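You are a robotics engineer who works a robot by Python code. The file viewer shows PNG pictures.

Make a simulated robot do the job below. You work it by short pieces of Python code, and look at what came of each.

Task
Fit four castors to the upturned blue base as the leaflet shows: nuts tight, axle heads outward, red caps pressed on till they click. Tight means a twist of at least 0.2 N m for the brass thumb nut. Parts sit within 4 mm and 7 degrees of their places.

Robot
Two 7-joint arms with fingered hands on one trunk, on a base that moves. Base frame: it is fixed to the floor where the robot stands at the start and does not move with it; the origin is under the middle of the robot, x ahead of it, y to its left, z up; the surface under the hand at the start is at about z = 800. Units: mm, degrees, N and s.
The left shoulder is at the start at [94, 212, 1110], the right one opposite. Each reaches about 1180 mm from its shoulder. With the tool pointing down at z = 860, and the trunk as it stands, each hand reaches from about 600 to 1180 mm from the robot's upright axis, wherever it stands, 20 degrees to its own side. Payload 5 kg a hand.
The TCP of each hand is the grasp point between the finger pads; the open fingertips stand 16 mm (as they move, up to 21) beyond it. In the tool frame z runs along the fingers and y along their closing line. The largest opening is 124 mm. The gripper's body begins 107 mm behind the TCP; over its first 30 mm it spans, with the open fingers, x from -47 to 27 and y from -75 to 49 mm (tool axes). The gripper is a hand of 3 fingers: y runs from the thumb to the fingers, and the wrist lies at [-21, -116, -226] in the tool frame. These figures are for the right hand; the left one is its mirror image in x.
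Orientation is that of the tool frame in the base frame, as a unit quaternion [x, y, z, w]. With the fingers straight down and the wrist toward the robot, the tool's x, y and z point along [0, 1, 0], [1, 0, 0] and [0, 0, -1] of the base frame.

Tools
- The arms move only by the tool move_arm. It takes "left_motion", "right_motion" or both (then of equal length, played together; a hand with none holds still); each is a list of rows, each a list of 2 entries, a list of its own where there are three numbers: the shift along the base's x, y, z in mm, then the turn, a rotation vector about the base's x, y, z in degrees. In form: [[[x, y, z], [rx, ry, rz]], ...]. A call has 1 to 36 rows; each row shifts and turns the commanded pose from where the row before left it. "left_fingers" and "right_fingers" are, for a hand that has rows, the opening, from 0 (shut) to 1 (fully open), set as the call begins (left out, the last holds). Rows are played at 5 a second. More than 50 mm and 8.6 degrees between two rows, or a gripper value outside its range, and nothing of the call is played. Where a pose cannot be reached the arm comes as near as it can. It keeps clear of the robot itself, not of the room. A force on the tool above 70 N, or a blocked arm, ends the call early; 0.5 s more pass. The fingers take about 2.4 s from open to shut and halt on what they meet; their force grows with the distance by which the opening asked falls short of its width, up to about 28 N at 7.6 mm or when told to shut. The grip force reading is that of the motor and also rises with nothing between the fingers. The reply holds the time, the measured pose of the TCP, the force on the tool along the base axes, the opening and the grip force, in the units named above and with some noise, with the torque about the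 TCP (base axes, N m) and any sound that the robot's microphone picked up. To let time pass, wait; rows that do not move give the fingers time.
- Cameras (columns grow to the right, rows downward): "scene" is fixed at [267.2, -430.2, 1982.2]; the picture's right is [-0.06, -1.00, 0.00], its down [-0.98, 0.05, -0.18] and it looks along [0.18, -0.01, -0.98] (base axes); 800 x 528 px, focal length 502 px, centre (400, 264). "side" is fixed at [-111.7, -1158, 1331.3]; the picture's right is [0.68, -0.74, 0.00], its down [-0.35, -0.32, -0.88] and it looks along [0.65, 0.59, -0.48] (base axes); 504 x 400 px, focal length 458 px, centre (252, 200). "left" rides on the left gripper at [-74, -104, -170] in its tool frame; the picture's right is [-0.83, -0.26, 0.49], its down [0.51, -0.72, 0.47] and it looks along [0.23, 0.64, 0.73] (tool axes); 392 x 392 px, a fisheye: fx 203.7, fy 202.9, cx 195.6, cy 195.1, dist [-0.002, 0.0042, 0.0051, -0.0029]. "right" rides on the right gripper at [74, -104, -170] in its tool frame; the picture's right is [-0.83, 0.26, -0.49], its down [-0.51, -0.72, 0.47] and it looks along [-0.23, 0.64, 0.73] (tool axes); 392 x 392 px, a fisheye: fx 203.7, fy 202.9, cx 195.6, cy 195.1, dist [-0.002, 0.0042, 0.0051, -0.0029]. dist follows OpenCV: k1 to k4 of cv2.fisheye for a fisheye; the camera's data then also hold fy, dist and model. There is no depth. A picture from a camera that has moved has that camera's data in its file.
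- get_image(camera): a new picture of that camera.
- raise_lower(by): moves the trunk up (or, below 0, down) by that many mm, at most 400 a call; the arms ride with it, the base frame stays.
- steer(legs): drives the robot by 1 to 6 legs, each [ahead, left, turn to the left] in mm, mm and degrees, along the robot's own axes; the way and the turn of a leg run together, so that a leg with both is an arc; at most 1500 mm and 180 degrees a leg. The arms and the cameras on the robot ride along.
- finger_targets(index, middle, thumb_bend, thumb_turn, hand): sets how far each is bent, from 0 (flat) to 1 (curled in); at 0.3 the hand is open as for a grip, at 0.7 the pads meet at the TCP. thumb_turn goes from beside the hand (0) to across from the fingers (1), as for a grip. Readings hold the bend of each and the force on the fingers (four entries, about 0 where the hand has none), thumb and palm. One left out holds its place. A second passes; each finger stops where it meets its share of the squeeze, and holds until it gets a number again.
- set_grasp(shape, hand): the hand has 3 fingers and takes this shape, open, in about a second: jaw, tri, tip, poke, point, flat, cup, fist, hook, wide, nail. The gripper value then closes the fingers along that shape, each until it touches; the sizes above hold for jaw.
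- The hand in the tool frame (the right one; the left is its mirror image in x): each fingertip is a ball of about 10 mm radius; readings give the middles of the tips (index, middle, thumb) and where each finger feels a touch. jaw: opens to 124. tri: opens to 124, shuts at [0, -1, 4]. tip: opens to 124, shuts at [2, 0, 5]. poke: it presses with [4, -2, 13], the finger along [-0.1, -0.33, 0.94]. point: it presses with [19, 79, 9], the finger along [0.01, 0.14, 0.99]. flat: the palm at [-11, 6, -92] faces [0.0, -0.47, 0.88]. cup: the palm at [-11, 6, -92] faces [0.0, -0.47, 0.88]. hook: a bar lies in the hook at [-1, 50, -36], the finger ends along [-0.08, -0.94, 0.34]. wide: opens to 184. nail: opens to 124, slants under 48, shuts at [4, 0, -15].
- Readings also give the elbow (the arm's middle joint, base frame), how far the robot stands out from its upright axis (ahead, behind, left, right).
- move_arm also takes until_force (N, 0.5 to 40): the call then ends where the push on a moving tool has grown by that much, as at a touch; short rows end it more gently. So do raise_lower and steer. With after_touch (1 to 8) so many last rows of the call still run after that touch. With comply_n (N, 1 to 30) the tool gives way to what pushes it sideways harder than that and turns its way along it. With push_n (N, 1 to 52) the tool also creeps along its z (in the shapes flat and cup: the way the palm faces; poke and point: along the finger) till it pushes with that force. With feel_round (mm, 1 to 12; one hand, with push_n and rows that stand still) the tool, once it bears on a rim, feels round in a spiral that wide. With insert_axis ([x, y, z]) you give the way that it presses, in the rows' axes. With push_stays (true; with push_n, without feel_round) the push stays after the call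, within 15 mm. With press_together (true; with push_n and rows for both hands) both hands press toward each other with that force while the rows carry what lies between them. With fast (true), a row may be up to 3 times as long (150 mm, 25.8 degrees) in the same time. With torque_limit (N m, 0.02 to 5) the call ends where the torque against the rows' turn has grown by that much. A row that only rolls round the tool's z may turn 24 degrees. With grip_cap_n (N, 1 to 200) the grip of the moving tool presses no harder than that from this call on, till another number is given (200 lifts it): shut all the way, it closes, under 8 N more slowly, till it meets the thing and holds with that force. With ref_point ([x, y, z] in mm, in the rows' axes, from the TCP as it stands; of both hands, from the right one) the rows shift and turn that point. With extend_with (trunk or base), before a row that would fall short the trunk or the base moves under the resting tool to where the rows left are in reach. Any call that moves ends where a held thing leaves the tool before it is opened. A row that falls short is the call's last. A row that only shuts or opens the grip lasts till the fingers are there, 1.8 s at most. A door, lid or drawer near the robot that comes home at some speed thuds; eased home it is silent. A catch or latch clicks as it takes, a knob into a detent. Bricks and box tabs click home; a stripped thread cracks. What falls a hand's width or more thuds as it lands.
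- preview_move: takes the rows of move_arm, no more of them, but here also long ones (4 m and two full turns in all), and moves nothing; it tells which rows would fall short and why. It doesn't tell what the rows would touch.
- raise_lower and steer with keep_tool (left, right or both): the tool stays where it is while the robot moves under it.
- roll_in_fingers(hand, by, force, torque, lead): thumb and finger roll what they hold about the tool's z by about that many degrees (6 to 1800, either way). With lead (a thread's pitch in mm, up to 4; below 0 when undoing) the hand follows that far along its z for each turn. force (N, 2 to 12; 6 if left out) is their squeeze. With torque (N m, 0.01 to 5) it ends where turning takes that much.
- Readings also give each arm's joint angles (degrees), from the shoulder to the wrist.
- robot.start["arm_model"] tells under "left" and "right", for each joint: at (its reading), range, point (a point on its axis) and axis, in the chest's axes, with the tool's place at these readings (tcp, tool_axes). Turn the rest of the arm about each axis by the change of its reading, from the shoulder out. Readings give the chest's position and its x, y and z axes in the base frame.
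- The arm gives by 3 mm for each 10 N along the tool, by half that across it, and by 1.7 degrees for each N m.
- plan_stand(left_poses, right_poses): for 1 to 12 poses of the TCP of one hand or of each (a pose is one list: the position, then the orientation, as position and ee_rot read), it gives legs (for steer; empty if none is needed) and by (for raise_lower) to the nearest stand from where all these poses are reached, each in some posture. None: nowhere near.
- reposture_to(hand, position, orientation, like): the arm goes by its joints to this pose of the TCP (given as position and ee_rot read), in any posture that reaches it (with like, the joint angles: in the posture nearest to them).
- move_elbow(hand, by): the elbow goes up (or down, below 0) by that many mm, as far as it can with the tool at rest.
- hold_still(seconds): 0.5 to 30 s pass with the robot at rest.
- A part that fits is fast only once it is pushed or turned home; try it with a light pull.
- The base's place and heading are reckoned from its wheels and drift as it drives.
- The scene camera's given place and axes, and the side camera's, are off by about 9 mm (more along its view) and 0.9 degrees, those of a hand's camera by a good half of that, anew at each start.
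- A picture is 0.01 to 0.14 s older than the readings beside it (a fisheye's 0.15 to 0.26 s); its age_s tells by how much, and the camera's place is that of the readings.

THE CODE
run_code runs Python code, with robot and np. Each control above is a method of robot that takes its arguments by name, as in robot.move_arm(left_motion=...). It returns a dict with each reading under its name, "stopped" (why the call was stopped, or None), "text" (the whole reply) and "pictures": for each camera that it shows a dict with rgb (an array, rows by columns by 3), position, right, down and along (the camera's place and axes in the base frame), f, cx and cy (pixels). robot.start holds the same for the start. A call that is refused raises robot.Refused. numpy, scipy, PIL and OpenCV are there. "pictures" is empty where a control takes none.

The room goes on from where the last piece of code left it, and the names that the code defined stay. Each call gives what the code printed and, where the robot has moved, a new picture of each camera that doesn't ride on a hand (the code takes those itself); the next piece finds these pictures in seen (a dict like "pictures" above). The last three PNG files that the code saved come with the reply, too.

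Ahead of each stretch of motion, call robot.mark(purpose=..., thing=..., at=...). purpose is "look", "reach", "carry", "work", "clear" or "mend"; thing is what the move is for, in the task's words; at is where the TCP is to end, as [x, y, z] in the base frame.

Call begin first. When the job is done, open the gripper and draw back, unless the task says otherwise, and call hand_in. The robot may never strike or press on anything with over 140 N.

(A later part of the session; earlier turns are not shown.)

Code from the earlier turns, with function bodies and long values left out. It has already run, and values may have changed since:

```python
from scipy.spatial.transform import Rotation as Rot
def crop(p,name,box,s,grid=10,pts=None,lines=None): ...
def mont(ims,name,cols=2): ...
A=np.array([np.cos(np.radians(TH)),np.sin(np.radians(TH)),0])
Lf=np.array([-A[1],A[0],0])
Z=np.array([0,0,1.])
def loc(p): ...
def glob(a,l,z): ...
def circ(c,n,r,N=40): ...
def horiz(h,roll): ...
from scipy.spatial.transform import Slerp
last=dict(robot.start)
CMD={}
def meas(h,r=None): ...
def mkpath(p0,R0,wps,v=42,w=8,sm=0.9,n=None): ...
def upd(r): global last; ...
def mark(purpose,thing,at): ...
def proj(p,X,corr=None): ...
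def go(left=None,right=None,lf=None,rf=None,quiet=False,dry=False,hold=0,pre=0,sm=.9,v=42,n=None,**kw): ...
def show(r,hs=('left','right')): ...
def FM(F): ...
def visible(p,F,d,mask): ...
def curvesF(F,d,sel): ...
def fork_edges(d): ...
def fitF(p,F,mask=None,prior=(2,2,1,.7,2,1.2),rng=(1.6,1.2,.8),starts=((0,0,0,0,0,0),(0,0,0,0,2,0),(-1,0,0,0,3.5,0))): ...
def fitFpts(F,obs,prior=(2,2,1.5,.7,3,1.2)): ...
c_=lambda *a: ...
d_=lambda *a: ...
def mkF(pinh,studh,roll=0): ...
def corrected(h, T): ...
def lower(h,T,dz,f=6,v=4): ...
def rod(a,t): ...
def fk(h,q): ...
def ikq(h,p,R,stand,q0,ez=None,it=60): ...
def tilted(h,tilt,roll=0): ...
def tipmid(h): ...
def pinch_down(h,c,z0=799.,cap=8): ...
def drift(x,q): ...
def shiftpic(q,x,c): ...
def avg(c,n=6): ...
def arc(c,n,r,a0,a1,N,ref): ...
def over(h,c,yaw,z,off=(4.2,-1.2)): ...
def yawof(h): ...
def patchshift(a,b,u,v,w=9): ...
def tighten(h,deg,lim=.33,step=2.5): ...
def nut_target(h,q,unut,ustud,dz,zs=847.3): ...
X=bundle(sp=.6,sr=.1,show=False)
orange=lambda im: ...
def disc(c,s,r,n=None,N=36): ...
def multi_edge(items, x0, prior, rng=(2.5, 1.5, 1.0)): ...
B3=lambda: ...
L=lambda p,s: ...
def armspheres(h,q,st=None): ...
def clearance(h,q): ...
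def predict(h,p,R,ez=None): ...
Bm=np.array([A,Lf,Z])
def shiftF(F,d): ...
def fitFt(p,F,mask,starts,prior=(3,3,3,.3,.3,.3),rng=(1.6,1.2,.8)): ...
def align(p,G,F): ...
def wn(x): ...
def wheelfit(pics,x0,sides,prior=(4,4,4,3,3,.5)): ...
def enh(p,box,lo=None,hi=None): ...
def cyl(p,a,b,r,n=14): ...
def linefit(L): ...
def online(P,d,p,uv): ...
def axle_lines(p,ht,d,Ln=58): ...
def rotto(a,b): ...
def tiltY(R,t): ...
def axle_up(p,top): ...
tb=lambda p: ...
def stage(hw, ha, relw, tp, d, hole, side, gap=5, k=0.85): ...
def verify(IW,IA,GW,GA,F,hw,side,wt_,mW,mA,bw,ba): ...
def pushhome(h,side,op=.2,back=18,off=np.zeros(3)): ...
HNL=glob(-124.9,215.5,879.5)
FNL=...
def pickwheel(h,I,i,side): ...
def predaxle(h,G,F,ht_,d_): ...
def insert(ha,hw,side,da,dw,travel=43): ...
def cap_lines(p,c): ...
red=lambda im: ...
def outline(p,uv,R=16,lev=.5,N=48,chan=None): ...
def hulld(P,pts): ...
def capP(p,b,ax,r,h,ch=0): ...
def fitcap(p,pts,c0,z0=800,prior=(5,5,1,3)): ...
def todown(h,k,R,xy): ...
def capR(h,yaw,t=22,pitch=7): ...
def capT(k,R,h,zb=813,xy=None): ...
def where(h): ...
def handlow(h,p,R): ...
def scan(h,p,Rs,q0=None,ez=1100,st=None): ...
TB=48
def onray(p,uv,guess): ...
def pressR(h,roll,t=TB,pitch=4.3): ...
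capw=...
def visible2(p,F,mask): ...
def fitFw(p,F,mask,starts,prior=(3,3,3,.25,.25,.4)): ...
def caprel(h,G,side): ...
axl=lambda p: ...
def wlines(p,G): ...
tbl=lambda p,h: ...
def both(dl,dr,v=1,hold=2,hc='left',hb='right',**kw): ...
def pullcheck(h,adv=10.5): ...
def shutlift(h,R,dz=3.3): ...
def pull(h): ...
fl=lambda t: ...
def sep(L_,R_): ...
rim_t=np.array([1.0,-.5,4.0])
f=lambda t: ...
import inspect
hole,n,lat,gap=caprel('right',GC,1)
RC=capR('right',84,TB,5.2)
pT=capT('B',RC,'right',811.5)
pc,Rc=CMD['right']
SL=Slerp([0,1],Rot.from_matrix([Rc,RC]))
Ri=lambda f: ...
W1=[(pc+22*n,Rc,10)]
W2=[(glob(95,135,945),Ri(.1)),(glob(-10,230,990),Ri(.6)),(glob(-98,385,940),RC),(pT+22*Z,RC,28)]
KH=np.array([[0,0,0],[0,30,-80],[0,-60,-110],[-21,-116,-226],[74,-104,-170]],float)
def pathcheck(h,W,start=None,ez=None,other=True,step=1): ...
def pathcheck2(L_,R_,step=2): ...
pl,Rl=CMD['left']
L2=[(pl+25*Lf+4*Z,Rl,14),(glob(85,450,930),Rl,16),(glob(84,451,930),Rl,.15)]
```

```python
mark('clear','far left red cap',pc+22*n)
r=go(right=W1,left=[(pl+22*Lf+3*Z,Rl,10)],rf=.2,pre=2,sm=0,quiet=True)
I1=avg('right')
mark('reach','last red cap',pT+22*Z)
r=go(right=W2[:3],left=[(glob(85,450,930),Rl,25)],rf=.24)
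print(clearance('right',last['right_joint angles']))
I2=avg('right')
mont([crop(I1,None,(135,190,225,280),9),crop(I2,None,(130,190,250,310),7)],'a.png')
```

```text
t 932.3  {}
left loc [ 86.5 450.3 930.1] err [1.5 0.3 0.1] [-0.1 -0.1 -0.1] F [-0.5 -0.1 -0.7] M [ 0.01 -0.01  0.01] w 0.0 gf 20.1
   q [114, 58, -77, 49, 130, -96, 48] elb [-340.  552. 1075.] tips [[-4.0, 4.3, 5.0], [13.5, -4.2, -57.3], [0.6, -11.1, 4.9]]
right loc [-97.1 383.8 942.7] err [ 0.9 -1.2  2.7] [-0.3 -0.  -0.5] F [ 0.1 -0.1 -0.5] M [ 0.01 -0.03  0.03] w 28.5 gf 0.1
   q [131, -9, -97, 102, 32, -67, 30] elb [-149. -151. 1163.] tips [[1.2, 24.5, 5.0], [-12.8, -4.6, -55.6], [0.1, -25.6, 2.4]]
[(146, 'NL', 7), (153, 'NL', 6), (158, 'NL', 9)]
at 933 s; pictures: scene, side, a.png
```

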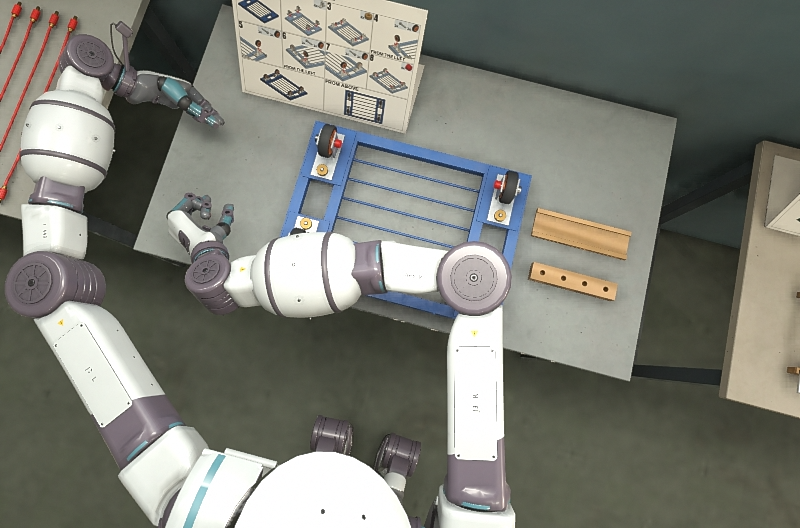

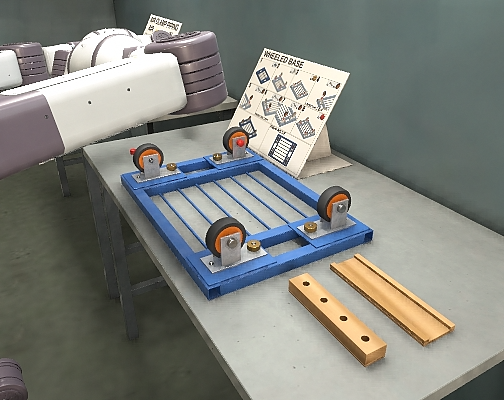

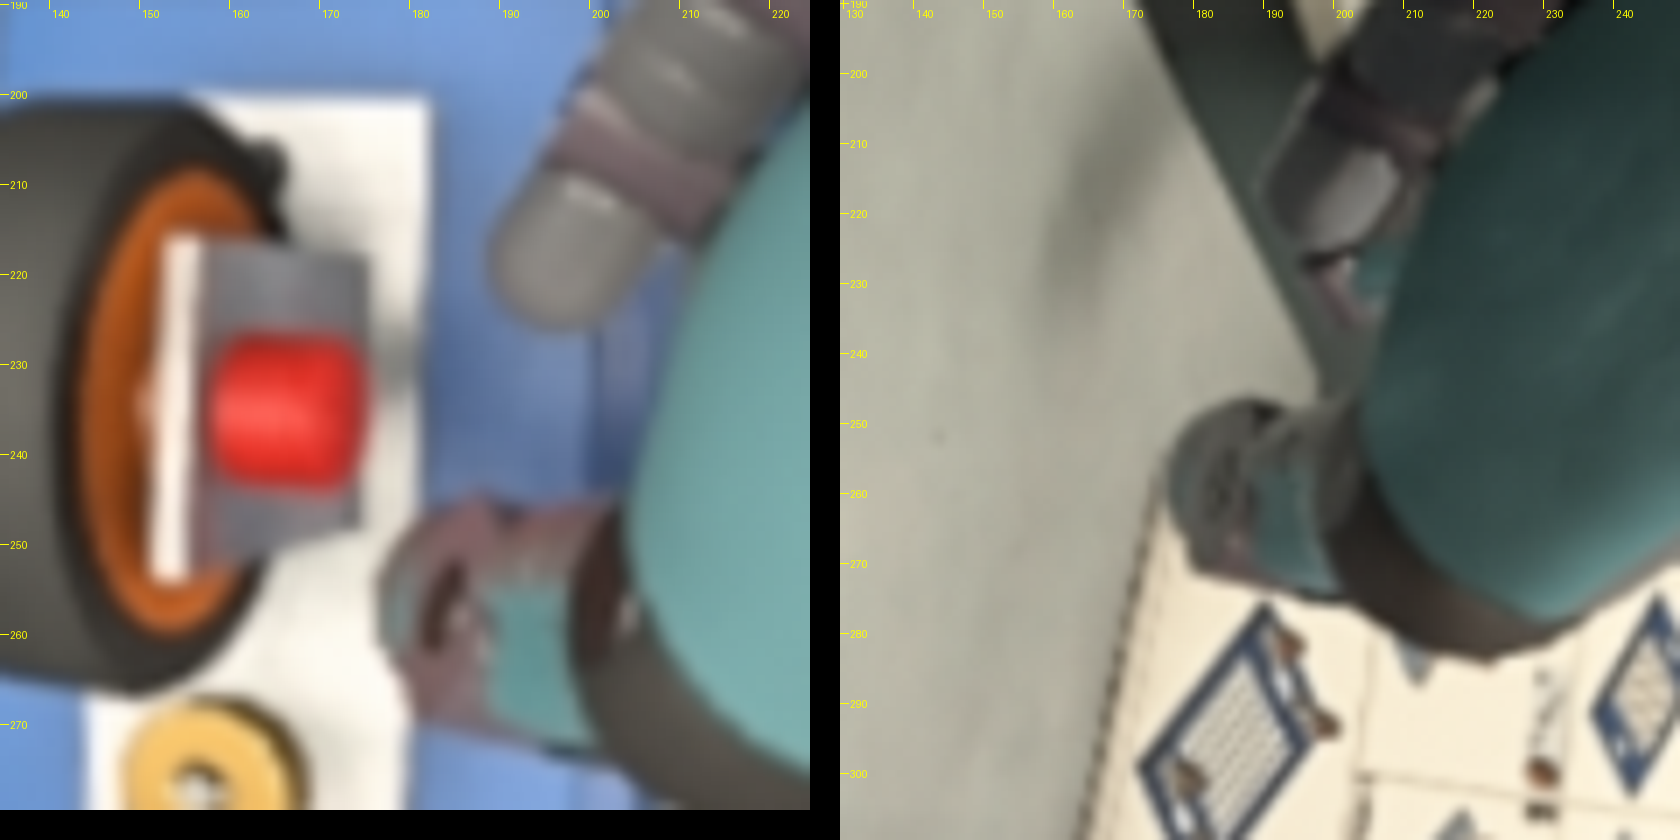

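```python
IA=I2
r=go(right=[(pT+22*Z,RC,28)])
print(clearance('right',last['right_joint angles']))
IR=avg('right')
cB=X['capB'].copy(); cB[2]=801
capl=lambda p,c:[proj(p,circ(c+z*Z,Z,9)) for z in(0,11.8)]
uA=proj(IA,np.array([cB]))[0]; uB=proj(IR,np.array([cB]))[0]; print(uA,uB)
bx=lambda u,s=25:(int(u[0])-s,int(u[1])-s,int(u[0])+s,int(u[1])+s)
mont([crop(IA,None,bx(uA),16,lines=capl(IA,cB)),crop(IR,None,bx(uB),16,lines=capl(IR,cB))],'a.png')
```

```text
t 936.4  {}
right loc [-101.8  458.2  837.9] err [ 1.  -0.2  1. ] [-0.3  0.1 -0.6] F [-0.5 -0.1  0.7] M [-0.    0.01 -0.01] w 28.5 gf 0.0
   q [108, -16, -92, 89, 16, -69, 17] elb [-188.  -88.  982.] tips [[1.2, 24.5, 5.0], [-12.8, -4.6, -55.6], [0.1, -25.6, 2.4]]
[(28, 'NL', 6), (41, 'NL', 7), (42, 'NL', 5)]
[109.37 179.92] [161.82 232.95]
at 937 s; pictures: scene, side, a.png
```

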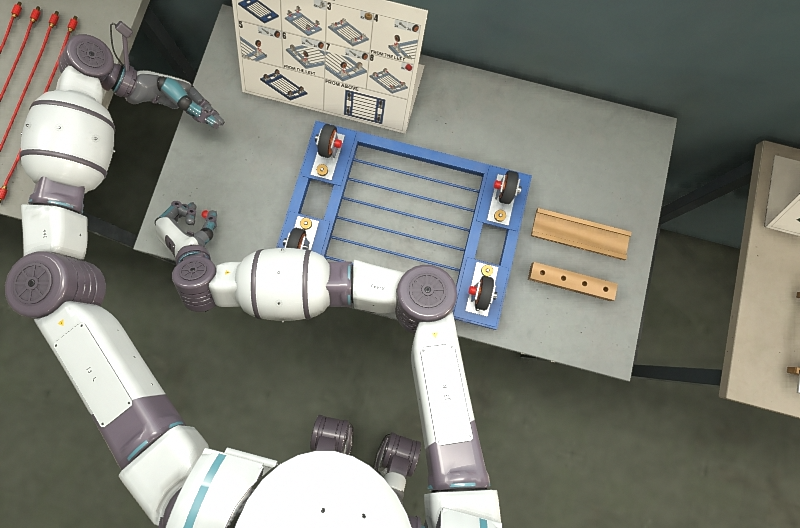

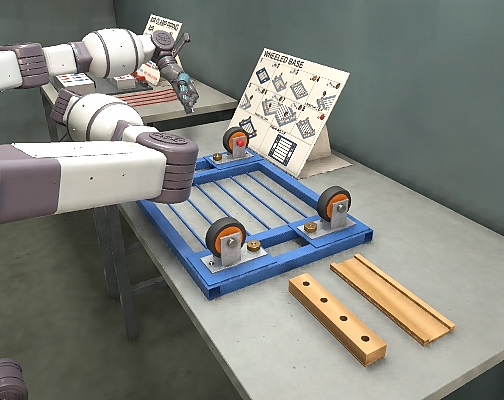

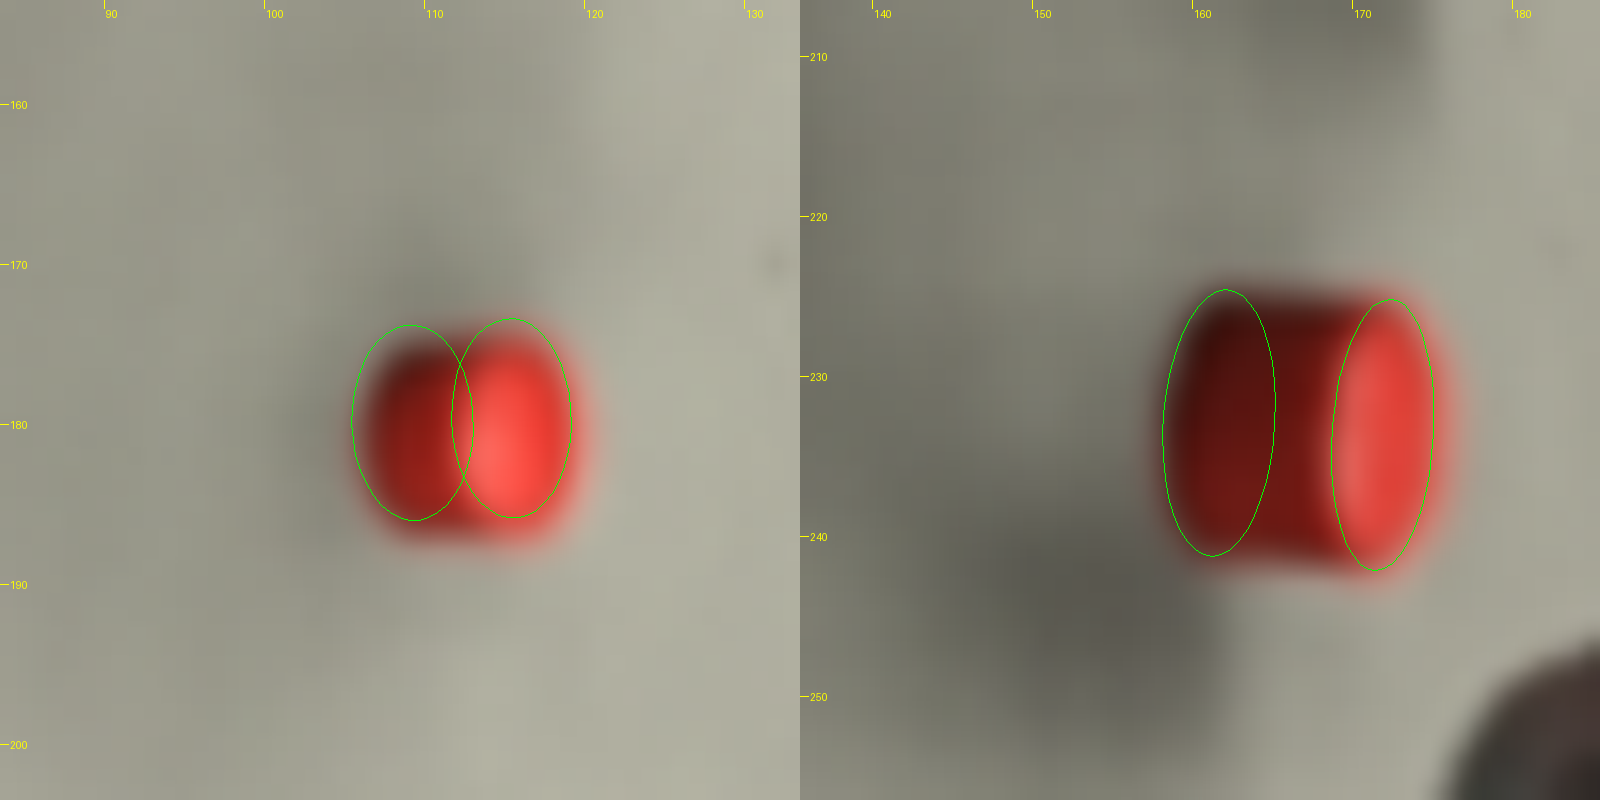

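```python
g,zz=onray(IR,(172.3,233.8),X['capB']); print(loc(g),zz)
pT=capT('B',RC,'right',811.5,xy=g)
d=pT-meas('right')[0]; print(Bm@d)
mark('reach','last red cap',pT)
r=go(right=[(CMD['right'][0]+d,RC,5)],sm=0,until_force=3); where('right'); print(clearance('right',last['right_joint angles']))
IR=avg('right'); c=g.copy(); c[2]=801
crop(IR,None,(160,200,220,270),14,lines=capl(IR,c)).save('a.png')
```

```text
[-100.95  457.38  806.83] 813.0998249559723
[ -0.97   0.07 -23.02]
t 938.9 STOP stopped in row 5 (right hand): the force on the tool changed by as much as was asked; the commanded pose now lies on the row's line, as far along as t {}
right loc [-104.4  457.   816.1] err [0. 0. 0.] [0. 0. 0.] F [0.6 0.3 3.1] M [-0.09 -0.04 -0.01] w 27.0 gf 0.1
   q [105, -16, -92, 88, 14, -68, 16] elb [-197.  -93.  962.] tips [[1.2, 24.5, 5.0], [-12.8, -4.6, -55.6], [-0.4, -24.7, 3.6]] ff [0.1, 0.0, 0.0, 0.0, 2.9, 0.0] touch [None, None, [3.2, -30.2, 16.9]]
touch [array([-97.3, 427.1, 799.8])] tips [array([-98.8, 481.3, 814. ]), array([-104.2,  432.4,  811.9])]
[(17, 'NL', 6), (31, 'NL', 7), (33, 'NL', 5)]
at 939 s; pictures: scene, side, a.png
```

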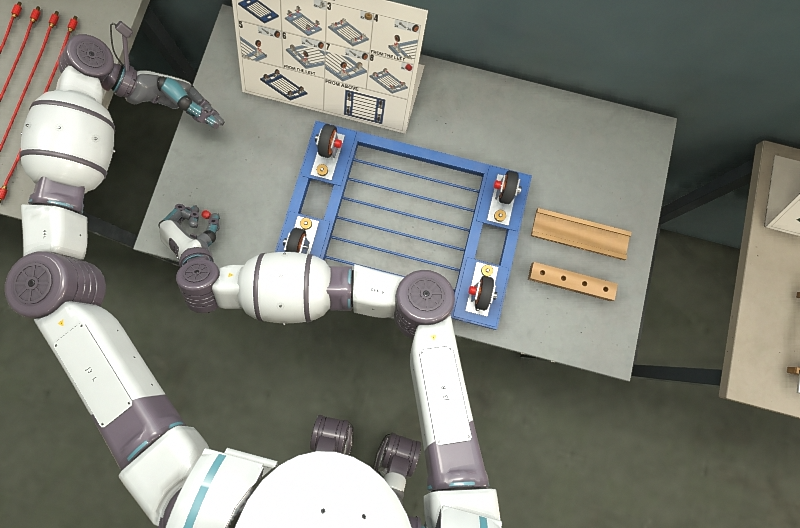

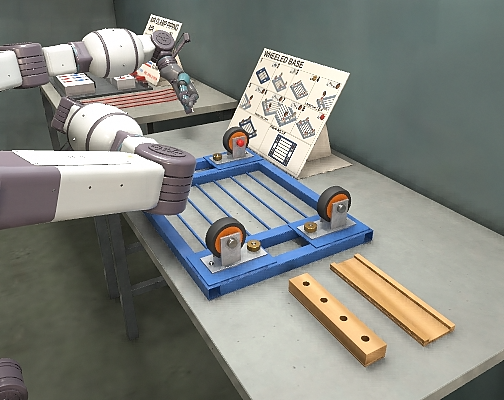

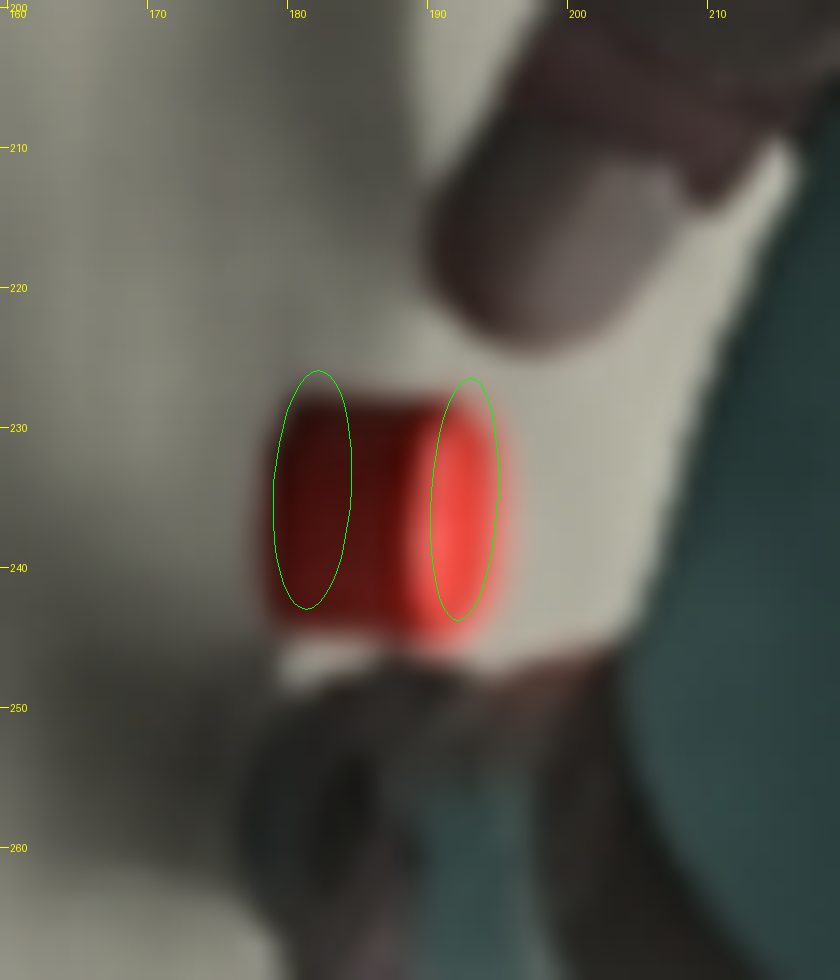

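```python
dC=RC.T@(-Z); face_t=rim_t+11.8*dC; print(rim_t,dC,face_t)
pc,Rc=CMD['right']
mark('reach','last red cap',pc+1.1*A-3.3*Z)
r=go(right=[(pc+1.1*A-3.3*Z,RC,2)],rf=0,hold=4,sm=0,grip_cap_n=14); where('right')
I1=avg('right'); pc,Rc=CMD['right']
mark('carry','last red cap',pc+14*Z)
r=go(right=[(pc+14*Z,Rc,4)],hold=1,sm=0); where('right')
I=avg('right'); b=(165,210,210,260)
mont([crop(I1,None,b,16),crop(I,None,b,16,lines=capw('right',I))],'a.png')
```

```text
[ 1.  -0.5  4. ] [ 0.74 -0.09  0.67] [ 9.73 -1.57 11.86]
t 941.2  {}
right loc [-103.   457.9  815. ] err [0.3 0.9 2.2] [ 0.3 -0.2  0.2] F [ 0.2 -0.   5.6] M [ 0.1  -0.07 -0.02] w 12.3 gf 14.1
   q [105, -16, -92, 88, 13, -67, 16] elb [-192.  -94.  961.] tips [[2.9, 14.1, 4.9], [-13.0, -4.6, -64.3], [-2.3, -19.4, 2.6]] ff [16.3, 0.1, 0.1, 0.0, 12.5, 0.0] touch [[4.3, 10.0, 7.7], None, [0.5, -11.1, 2.7]]
touch [array([-99.1, 468.3, 807.7]), array([-102.5,  446.9,  811.8])] tips [array([-99.8, 472.2, 811. ]), array([-101.5,  438.3,  813.1])]
t 942.8  {}
right loc [-102.5  456.7  825. ] err [ 0.8 -0.3 -1.8] [ 0.2 -0.1  0.1] F [ 1.1 -0.4 -0.4] M [0.   0.02 0.  ] w 10.3 gf 6.4
   q [106, -16, -91, 89, 14, -68, 16] elb [-190.  -91.  966.] tips [[3.0, 13.4, 5.8], [-12.9, -2.1, -71.4], [-0.3, -20.2, 3.7]] ff [5.5, 0.0, 0.1, 0.0, 5.5, 0.0] touch [[3.4, 6.3, 5.0], None, [1.2, -10.7, 2.8]]
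touch [array([-100.4,  463.3,  819.7]), array([-102.3,  446.2,  821.2])] tips [array([-98.8, 470.3, 820.2]), array([-101.6,  436.6,  820.9])]
at 943 s; pictures: scene, side, a.png
```

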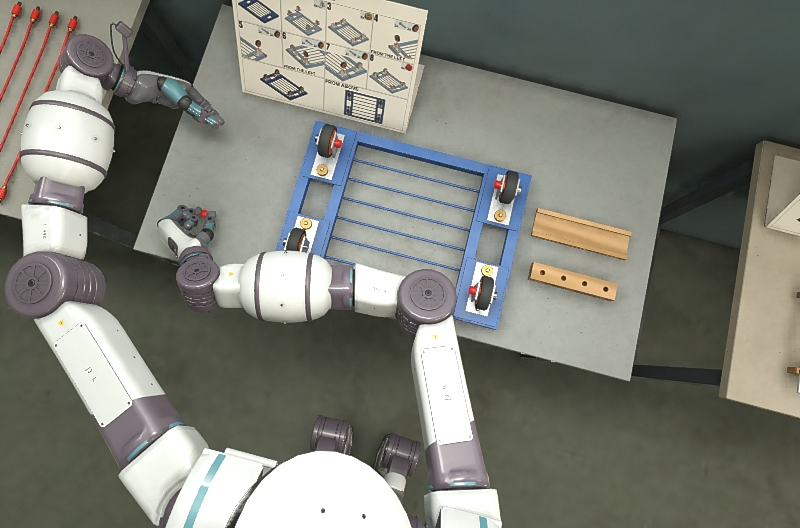

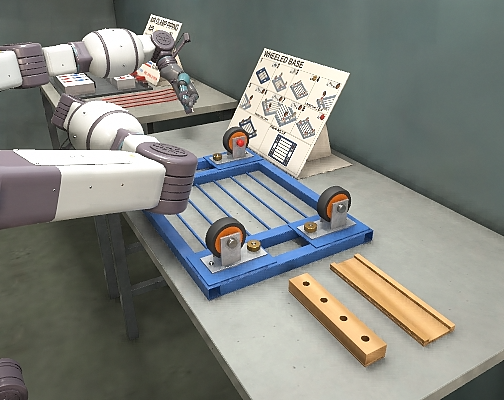

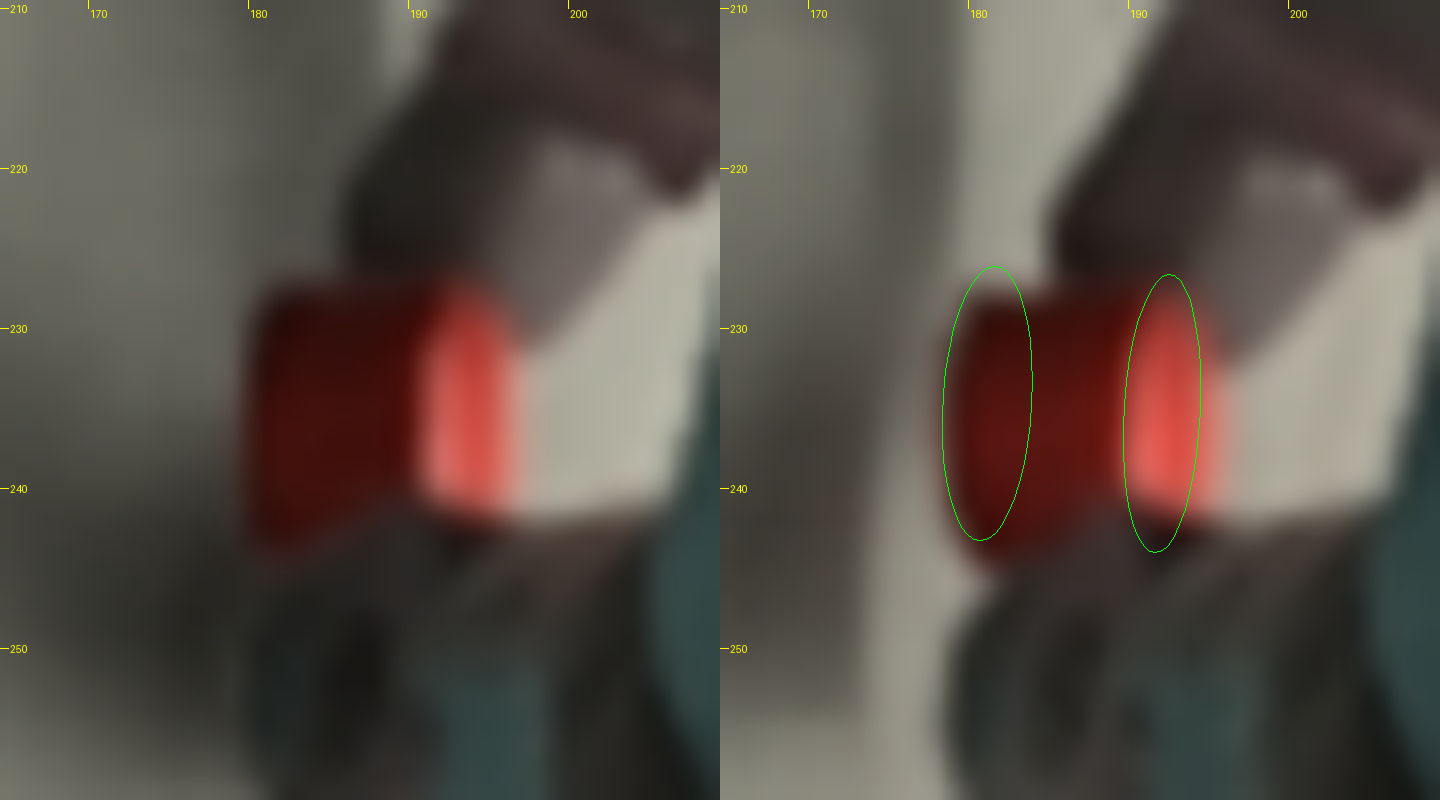

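```python
from scipy.ndimage import map_coordinates
def topedge(p,us=np.arange(181,186.1,1)):
    im=np.asarray(p['rgb'],float); out=[]
    for u in us:
        v=np.arange(222,234,.1); g_=map_coordinates(im[...,1],[v,np.full_like(v,u)],order=1); 
        hi=g_[:20].mean(); lo=g_[-20:].mean(); k=np.argmax(g_<(hi+lo)/2); out.append((u,round(v[k],1),round(hi-lo)))
    return out
print(topedge(I,np.arange(180,195,1.)))
im=np.asarray(I['rgb'],float); red=(im[...,0]-im[...,1])/(im[...,0]+im[...,1]+10)
import PIL.Image as PI
sub=np.clip(red[218:252,172:204]/.7,0,1); PI.fromarray((sub*255).astype('uint8')).resize((32*25,34*25),PI.BICUBIC).save('b.png')
print(loc(HNL), loc(FNL(32,0,48)))
```

```text
[(np.float64(180.0), np.float64(228.3), 113), (np.float64(181.0), np.float64(227.8), 129), (np.float64(182.0), np.float64(227.7), 134), (np.float64(183.0), np.float64(227.8), 137), (np.float64(184.0), np.float64(227.8), 127), (np.float64(185.0), np.float64(227.7), 80), (np.float64(186.0), np.float64(224.8), 33), (np.float64(187.0), np.float64(224.6), 14), (np.float64(188.0), np.float64(225.8), 16), (np.float64(189.0), np.float64(225.8), 15), (np.float64(190.0), np.float64(222.0), -10), (np.float64(191.0), np.float64(222.0), -27), (np.float64(192.0), np.float64(222.0), -28), (np.float64(193.0), np.float64(222.0), -21), (np.float64(194.0), np.float64(222.0), -28)]
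[-124.9  215.5  879.5] [-125.   215.5  879.5]
at 943 s; pictures: b.png
```

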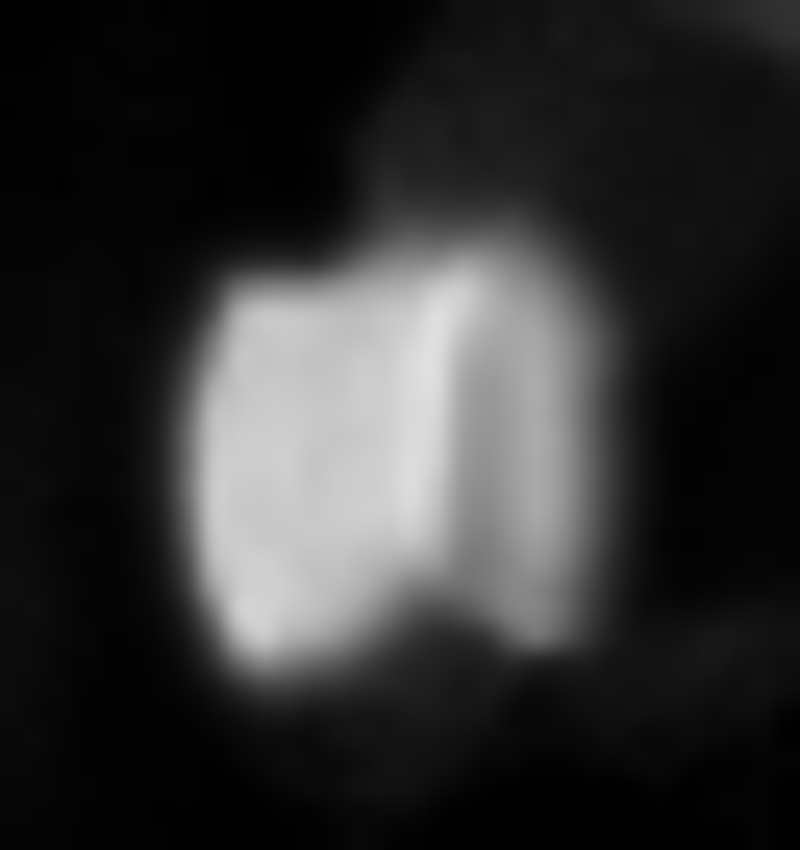

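```python
dC=capR('right',0,TB,9.3).T@(-Z); rim_t=np.array([1.0,-1.2,4.0]); face_t=rim_t+11.8*dC
crop(I,None,(165,210,210,260),16,lines=capw('right',I)).save('a.png')
RP=pressR('right',35,TB,9.3); print(Bm@(RP@dC))
pP=HNL-(19.1+17)*Lf-RP@face_t-1.0*Z; print(loc(pP))
pc,Rc=CMD['right']; SL=Slerp([0,1],Rot.from_matrix([Rc,RP])); Ri=lambda f:SL(f).as_matrix()
R1=[(pc+135*Z-12*Lf,Rc,35),(glob(-105,300,1000),Ri(.4)),(glob(-120,165,975),Ri(.9)),(glob(-124,150,935),RP,25),(pP,RP,18)]
pl,Rl=CMD['left']; RB2=tiltY(horiz('left',62),22)
L1=[(pl+1*Z,Rl,.14),(glob(-70,360,905),RB2,22),(glob(-125.5,290,880),RB2,18),(glob(-125.5,266,879.5),RB2,10)]
pathcheck2(L1,R1)
print(go(left=L1,right=R1,dry=True))
```

```text
[0. 1. 0.]
[-123.06  164.03  880.02]
l [85, 450, 930] e0 [117, 59, -82, 49, 133, -95, 47] (179, 'table', 6) | r [-103, 456, 836] e0 [105, -16, -90, 89, 14, -69, 15] (24, 'NL', 6) |  arm-arm 99
l [85, 450, 930] e0 [117, 59, -82, 49, 133, -95, 47] (179, 'table', 6) | r [-103, 451, 897] e0 [107, -16, -84, 92, 17, -73, 9] (44, 'NR', 2) |  arm-arm 76
l [85, 450, 931] e0 [117, 59, -82, 49, 133, -95, 47] (179, 'table', 6) | r [-103, 440, 957] e0 [108, -16, -78, 93, 20, -78, 6] (53, 'NR', 2) |  arm-arm 51
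l [85, 450, 931] e0 [117, 59, -82, 49, 133, -95, 47] (179, 'table', 6) | r [-104, 403, 973] e0 [108, -14, -74, 97, 23, -85, 17] (41, 'NR', 2) |  arm-arm 76
l [79, 446, 930] e0 [116, 60, -81, 51, 133, -94, 48] (178, 'table', 6) | r [-104, 362, 984] e0 [109, -11, -71, 100, 27, -91, 29] (28, 'NR', 2) |  arm-arm 101
l [47, 428, 925] e0 [112, 65, -77, 62, 132, -90, 52] (171, 'table', 6) | r [-105, 322, 994] e0 [111, -7, -69, 103, 34, -95, 43] (26, 'NR', 2) |  arm-arm 157
l [12, 408, 919] e0 [109, 70, -76, 72, 133, -86, 55] (167, 'table', 6) | r [-107, 286, 997] e0 [112, -3, -67, 105, 41, -98, 57] (31, 'NR', 2) |  arm-arm 157
l [-22, 388, 913] e0 [105, 74, -73, 81, 133, -83, 57] (163, 'table', 6) | r [-110, 256, 992] e0 [111, 1, -66, 108, 47, -99, 70] (30, 'NR', 2) |  arm-arm 147
l [-57, 368, 907] e0 [100, 78, -69, 89, 133, -79, 59] (159, 'table', 6) | r [-113, 226, 986] e0 [111, 6, -65, 110, 54, -98, 84] (32, 'NR', 2) |  arm-arm 142
l [-82, 345, 900] e0 [95, 80, -66, 95, 132, -76, 61] (157, 'table', 6) | r [-117, 196, 981] e0 [110, 11, -64, 113, 60, -96, 97] (46, 'NR', 2) |  arm-arm 143
l [-102, 320, 891] e0 [91, 82, -63, 100, 132, -72, 62] (153, 'table', 7) | r [-120, 167, 971] e0 [107, 16, -63, 116, 65, -94, 109] (68, 'NR', 2) |  arm-arm 144
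l [-121, 295, 882] e0 [87, 83, -61, 105, 131, -69, 64] (148, 'table', 9) | r [-124, 153, 933] e0 [104, 21, -65, 118, 67, -88, 120] (59, 'NR', 4) |  arm-arm 121
l [-125, 275, 880] e0 [85, 83, -60, 107, 130, -67, 66] (145, 'table', 9) | r [-123, 159, 898] e0 [104, 22, -70, 117, 65, -83, 121] (47, 'NR', 5) |  arm-arm 88
l [-126, 266, 880] e0 [86, 82, -60, 108, 129, -66, 67] (145, 'table', 9) | r [-123, 164, 880] e0 [104, 22, -72, 117, 64, -81, 122] (38, 'NR', 5) |  arm-arm 72
l [-126, 266, 880] e0 [86, 82, -60, 108, 129, -66, 67] (145, 'table', 9) | r [-123, 164, 880] e0 [104, 22, -72, 117, 64, -81, 122] (38, 'NR', 5) |  arm-arm 72
27 rows; ['every row is in reach']
True
at 945 s; pictures: scene, side, a.png
```

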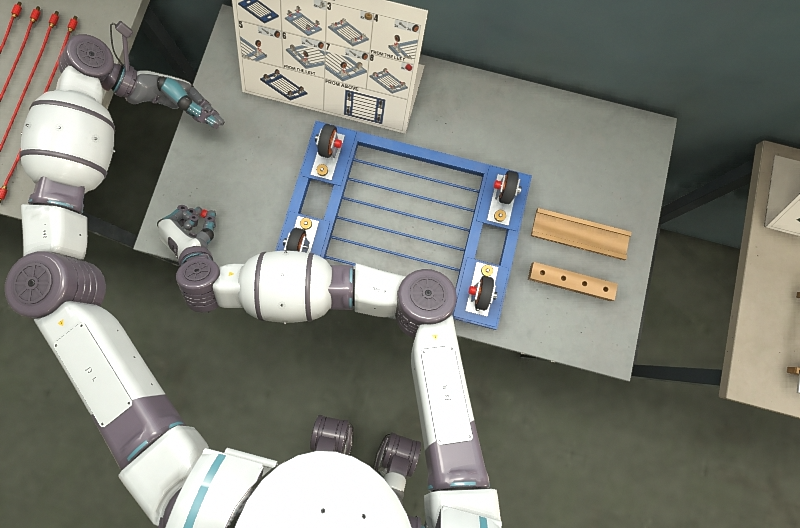

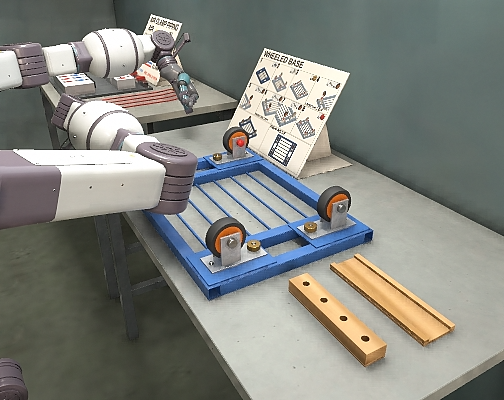

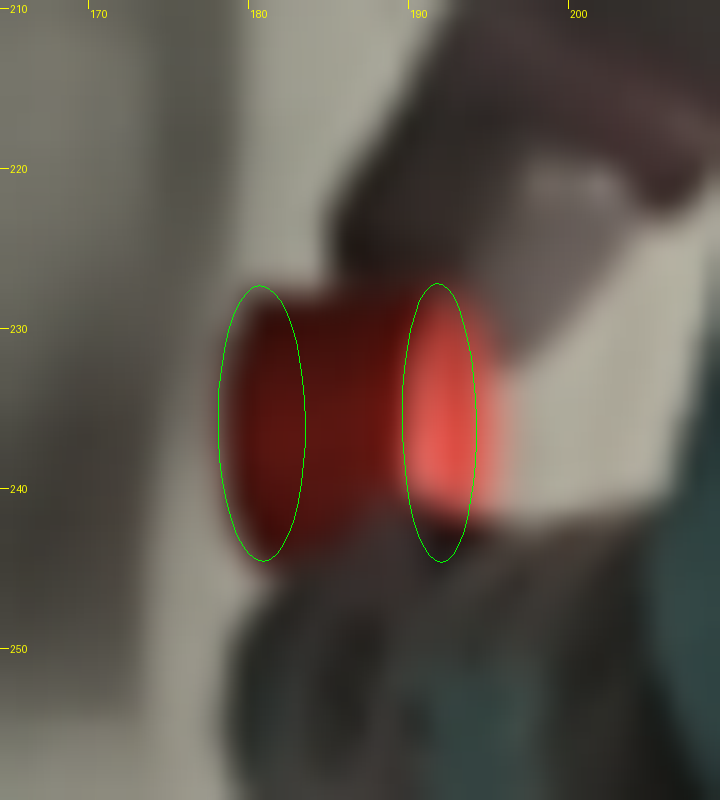

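```python
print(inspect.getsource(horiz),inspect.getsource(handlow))
for roll in (50,62,75,90,105):
  for t in (22,):
    R_=tiltY(horiz('left',roll),t); p_=glob(-125.5,254,879.5)
    print(roll,t,'wrist',loc(p_+R_@np.array([21,-116,-226])).round(),'cam',loc(p_+R_@np.array([-74,-104,-170])).round(),handlow('left',p_,R_))
    for ez in (980,1075,1150): print('    ',ez,predict('left',p_,R_,ez=ez)[:3])
print(loc(np.array(last['chest position'])), Bm@np.array(last['chest axes']).T)
```

```text
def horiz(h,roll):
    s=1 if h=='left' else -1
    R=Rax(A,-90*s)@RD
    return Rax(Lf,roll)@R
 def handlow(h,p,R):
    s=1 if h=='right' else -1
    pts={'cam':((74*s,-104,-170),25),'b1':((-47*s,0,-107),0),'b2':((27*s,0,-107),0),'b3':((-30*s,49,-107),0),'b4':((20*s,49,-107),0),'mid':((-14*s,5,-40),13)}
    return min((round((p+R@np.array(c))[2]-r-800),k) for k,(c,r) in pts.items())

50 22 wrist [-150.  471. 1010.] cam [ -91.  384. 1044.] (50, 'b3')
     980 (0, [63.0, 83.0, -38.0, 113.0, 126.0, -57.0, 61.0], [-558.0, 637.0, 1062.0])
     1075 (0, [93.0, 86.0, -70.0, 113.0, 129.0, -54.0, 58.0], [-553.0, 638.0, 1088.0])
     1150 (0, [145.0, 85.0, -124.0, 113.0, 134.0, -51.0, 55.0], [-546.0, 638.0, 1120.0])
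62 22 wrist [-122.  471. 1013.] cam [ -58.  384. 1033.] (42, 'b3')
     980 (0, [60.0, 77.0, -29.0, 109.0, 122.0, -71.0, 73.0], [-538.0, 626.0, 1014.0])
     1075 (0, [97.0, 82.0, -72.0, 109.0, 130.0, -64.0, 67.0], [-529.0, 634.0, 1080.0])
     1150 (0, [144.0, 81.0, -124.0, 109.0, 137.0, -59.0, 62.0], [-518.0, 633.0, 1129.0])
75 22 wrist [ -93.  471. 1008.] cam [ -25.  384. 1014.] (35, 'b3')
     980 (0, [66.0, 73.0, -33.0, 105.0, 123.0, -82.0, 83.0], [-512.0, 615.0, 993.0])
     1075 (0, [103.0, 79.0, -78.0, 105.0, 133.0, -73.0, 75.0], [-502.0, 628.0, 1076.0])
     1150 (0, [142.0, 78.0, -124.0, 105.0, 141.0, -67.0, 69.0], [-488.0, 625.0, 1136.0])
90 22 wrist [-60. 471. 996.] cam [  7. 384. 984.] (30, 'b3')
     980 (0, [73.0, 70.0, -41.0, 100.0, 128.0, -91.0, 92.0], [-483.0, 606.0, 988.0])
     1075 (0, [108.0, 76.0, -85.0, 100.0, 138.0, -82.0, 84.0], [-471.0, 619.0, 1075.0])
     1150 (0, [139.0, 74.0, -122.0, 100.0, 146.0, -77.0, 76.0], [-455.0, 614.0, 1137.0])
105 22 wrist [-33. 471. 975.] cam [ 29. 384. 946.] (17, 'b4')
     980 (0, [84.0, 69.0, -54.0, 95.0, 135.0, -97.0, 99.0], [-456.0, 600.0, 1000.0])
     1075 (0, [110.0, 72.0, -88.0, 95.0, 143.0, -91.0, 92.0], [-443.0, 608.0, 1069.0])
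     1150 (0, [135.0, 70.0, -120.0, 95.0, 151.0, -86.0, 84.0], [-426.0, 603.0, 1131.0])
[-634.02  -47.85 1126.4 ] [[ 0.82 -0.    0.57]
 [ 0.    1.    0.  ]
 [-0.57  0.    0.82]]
at 945 s; pictures: none, as the robot has not moved
```

```python
mark('carry','last red cap',pP)
r=go(right=[(pc+140*Z-12*Lf,Rc,35)])
print(clearance('right',last['right_joint angles']))
if last['right_elbow'][2]<1050:
    r=upd(robot.move_elbow(hand='right',by=float(1100-last['right_elbow'][2]))); show(r,('right',))
I=avg('right'); crop(I,None,(165,210,210,260),16,lines=capw('right',I)).save('a.png')
```

```text
t 947.0  {}
right loc [-100.6  445.5  964.7] err [ 2.7  0.5 -2.1] [ 0.2 -0.1  0.1] F [-0.4  0.3 -0.3] M [ 0.    0.   -0.02] w 13.2 gf 6.3
   q [121, -15, -87, 93, 28, -72, 17] elb [-166.  -98. 1091.] tips [[3.7, 11.2, 5.1], [-12.9, -2.1, -71.4], [-2.4, -19.3, 2.6]] ff [6.1, 0.0, 0.0, 0.1, 5.7, 0.1] touch [[2.9, 8.8, 5.4], None, [-0.4, -11.2, 3.1]]
[(120, 'NR', 2), (125, 'NL', 6), (136, 'NL', 5)]
at 948 s; pictures: scene, side, a.png
```

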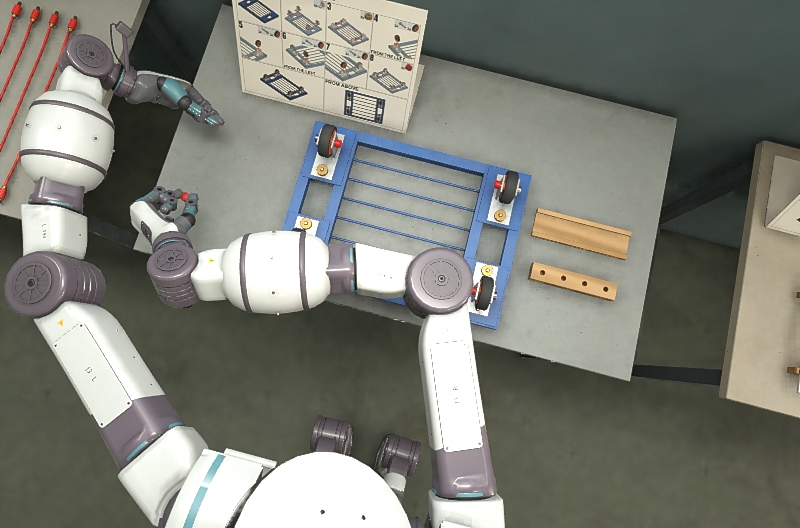

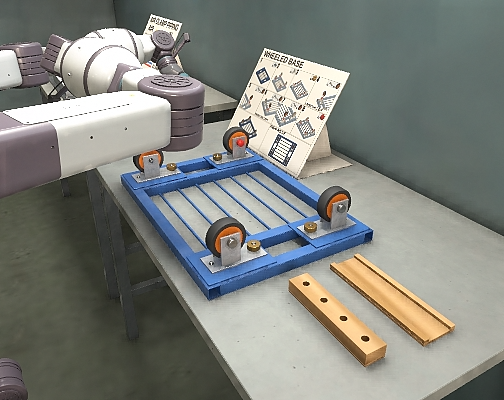

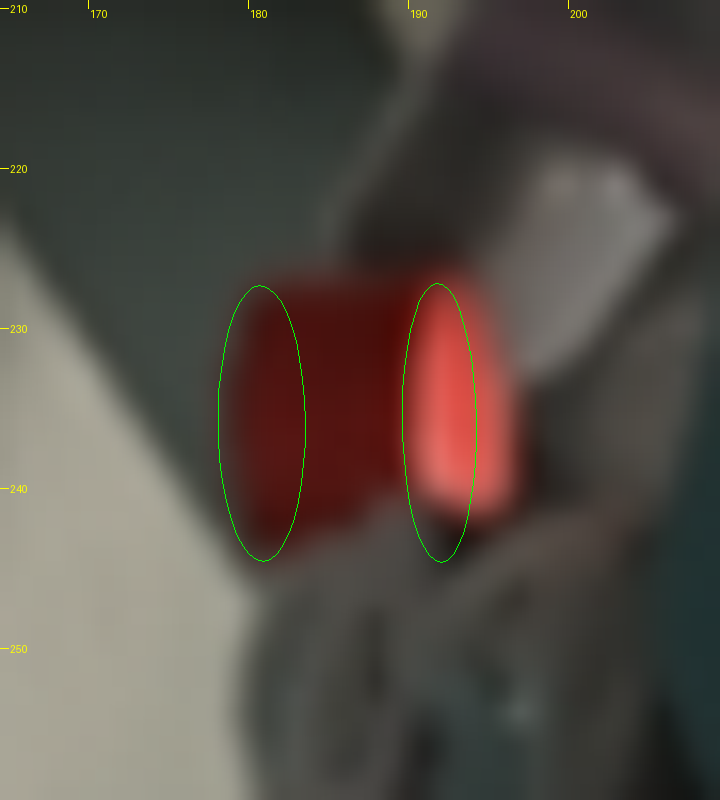

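```python
RB2=tiltY(horiz('left',72),22); pl,Rl=CMD['left']
R1=[(glob(-105,300,1000),Ri(.4)),(glob(-120,165,975),Ri(.9)),(glob(-124,152,935),RP,25)]
L1=[(pl+.5*Z,Rl,.2),(glob(-70,360,905),RB2,22),(glob(-125.5,295,881),RB2,18)]
pathcheck2(L1,R1,step=3)
r=go(left=L1,right=R1)
cl=clearance('right',last['right_joint angles']); print(cl)
if not r['stopped'] and cl[0][0]>70:
    r=go(right=[(pP,RP,18)],left=[(glob(-125.5,268,879.5),RB2,10)]); print(clearance('right',last['right_joint angles']))
IR=avg('right'); IL=avg('left')
hl=lambda p:[proj(p,circ(HNL+s*19.1*Lf,Lf,5)) for s in(-1,1)]
mont([crop(IR,None,(145,195,225,275),10,lines=hl(IR)+capw('right',IR)),crop(IL,None,(160,190,250,280),9,lines=hl(IL))],'a.png')
```

```text
l [85, 450, 930] e0 [117, 58, -82, 49, 133, -95, 47] (179, 'table', 6) | r [-103, 440, 968] e0 [122, -15, -87, 93, 30, -72, 19] (127, 'NR', 2) |  arm-arm 47
l [80, 447, 930] e0 [116, 59, -81, 50, 133, -95, 48] (178, 'table', 6) | r [-104, 384, 981] e0 [122, -10, -83, 98, 36, -80, 35] (117, 'NR', 2) |  arm-arm 91
l [34, 420, 922] e0 [112, 66, -78, 65, 133, -91, 55] (170, 'table', 6) | r [-105, 324, 995] e0 [122, -4, -78, 103, 43, -87, 52] (110, 'NR', 2) |  arm-arm 154
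l [-15, 392, 914] e0 [108, 71, -75, 77, 133, -88, 61] (163, 'table', 6) | r [-108, 273, 995] e0 [121, 2, -75, 106, 52, -90, 70] (104, 'NR', 2) |  arm-arm 141
l [-64, 363, 906] e0 [103, 76, -72, 87, 133, -85, 66] (157, 'table', 6) | r [-113, 228, 987] e0 [120, 9, -74, 110, 61, -89, 89] (110, 'NR', 2) |  arm-arm 135
l [-96, 329, 894] e0 [98, 79, -70, 95, 133, -80, 68] (151, 'table', 6) | r [-118, 184, 978] e0 [120, 17, -75, 114, 70, -84, 107] (142, 'NR', 2) |  arm-arm 140
l [-123, 298, 882] e0 [94, 81, -68, 102, 132, -76, 70] (145, 'table', 7) | r [-123, 154, 941] e0 [121, 25, -82, 118, 75, -73, 125] (131, 'NR', 5) |  arm-arm 125
l [-126, 295, 881] e0 [92, 81, -67, 102, 132, -76, 71] (144, 'table', 7) | r [-124, 152, 935] e0 [121, 26, -83, 118, 75, -71, 126] (127, 'NR', 5) |  arm-arm 123
t 954.1  {}
left loc [-124.8  294.5  881. ] err [ 0.7 -0.5  0. ] [-0.2 -0.1  0.1] F [-0.  -0.9 -0.4] M [0.02 0.01 0.01] w 0.0 gf 19.7
   q [103, 82, -78, 103, 134, -74, 70] elb [-523.  632. 1080.] tips [[-4.0, 4.3, 5.0], [13.5, -4.2, -57.3], [0.6, -11.1, 4.9]]
right loc [-122.3  152.7  933.7] err [ 1.7  0.7 -1.3] [-0.  -0.3  0.1] F [-0.5 -0.8 -1.5] M [-0.01  0.03  0.02] w 12.8 gf 5.8
   q [106, 22, -66, 118, 68, -87, 121] elb [-180. -404.  975.] tips [[3.7, 11.2, 5.1], [-12.9, -2.1, -71.4], [-2.4, -19.3, 2.6]] ff [5.2, 0.0, 0.0, 0.0, 5.0, 0.1] touch [[3.4, 7.9, 3.7], None, [0.7, -9.5, 3.0]]
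[(67, 'NR', 4), (70, 'NR', 3), (70, 'NR', 5)]
at 955 s; pictures: scene, side, a.png
```

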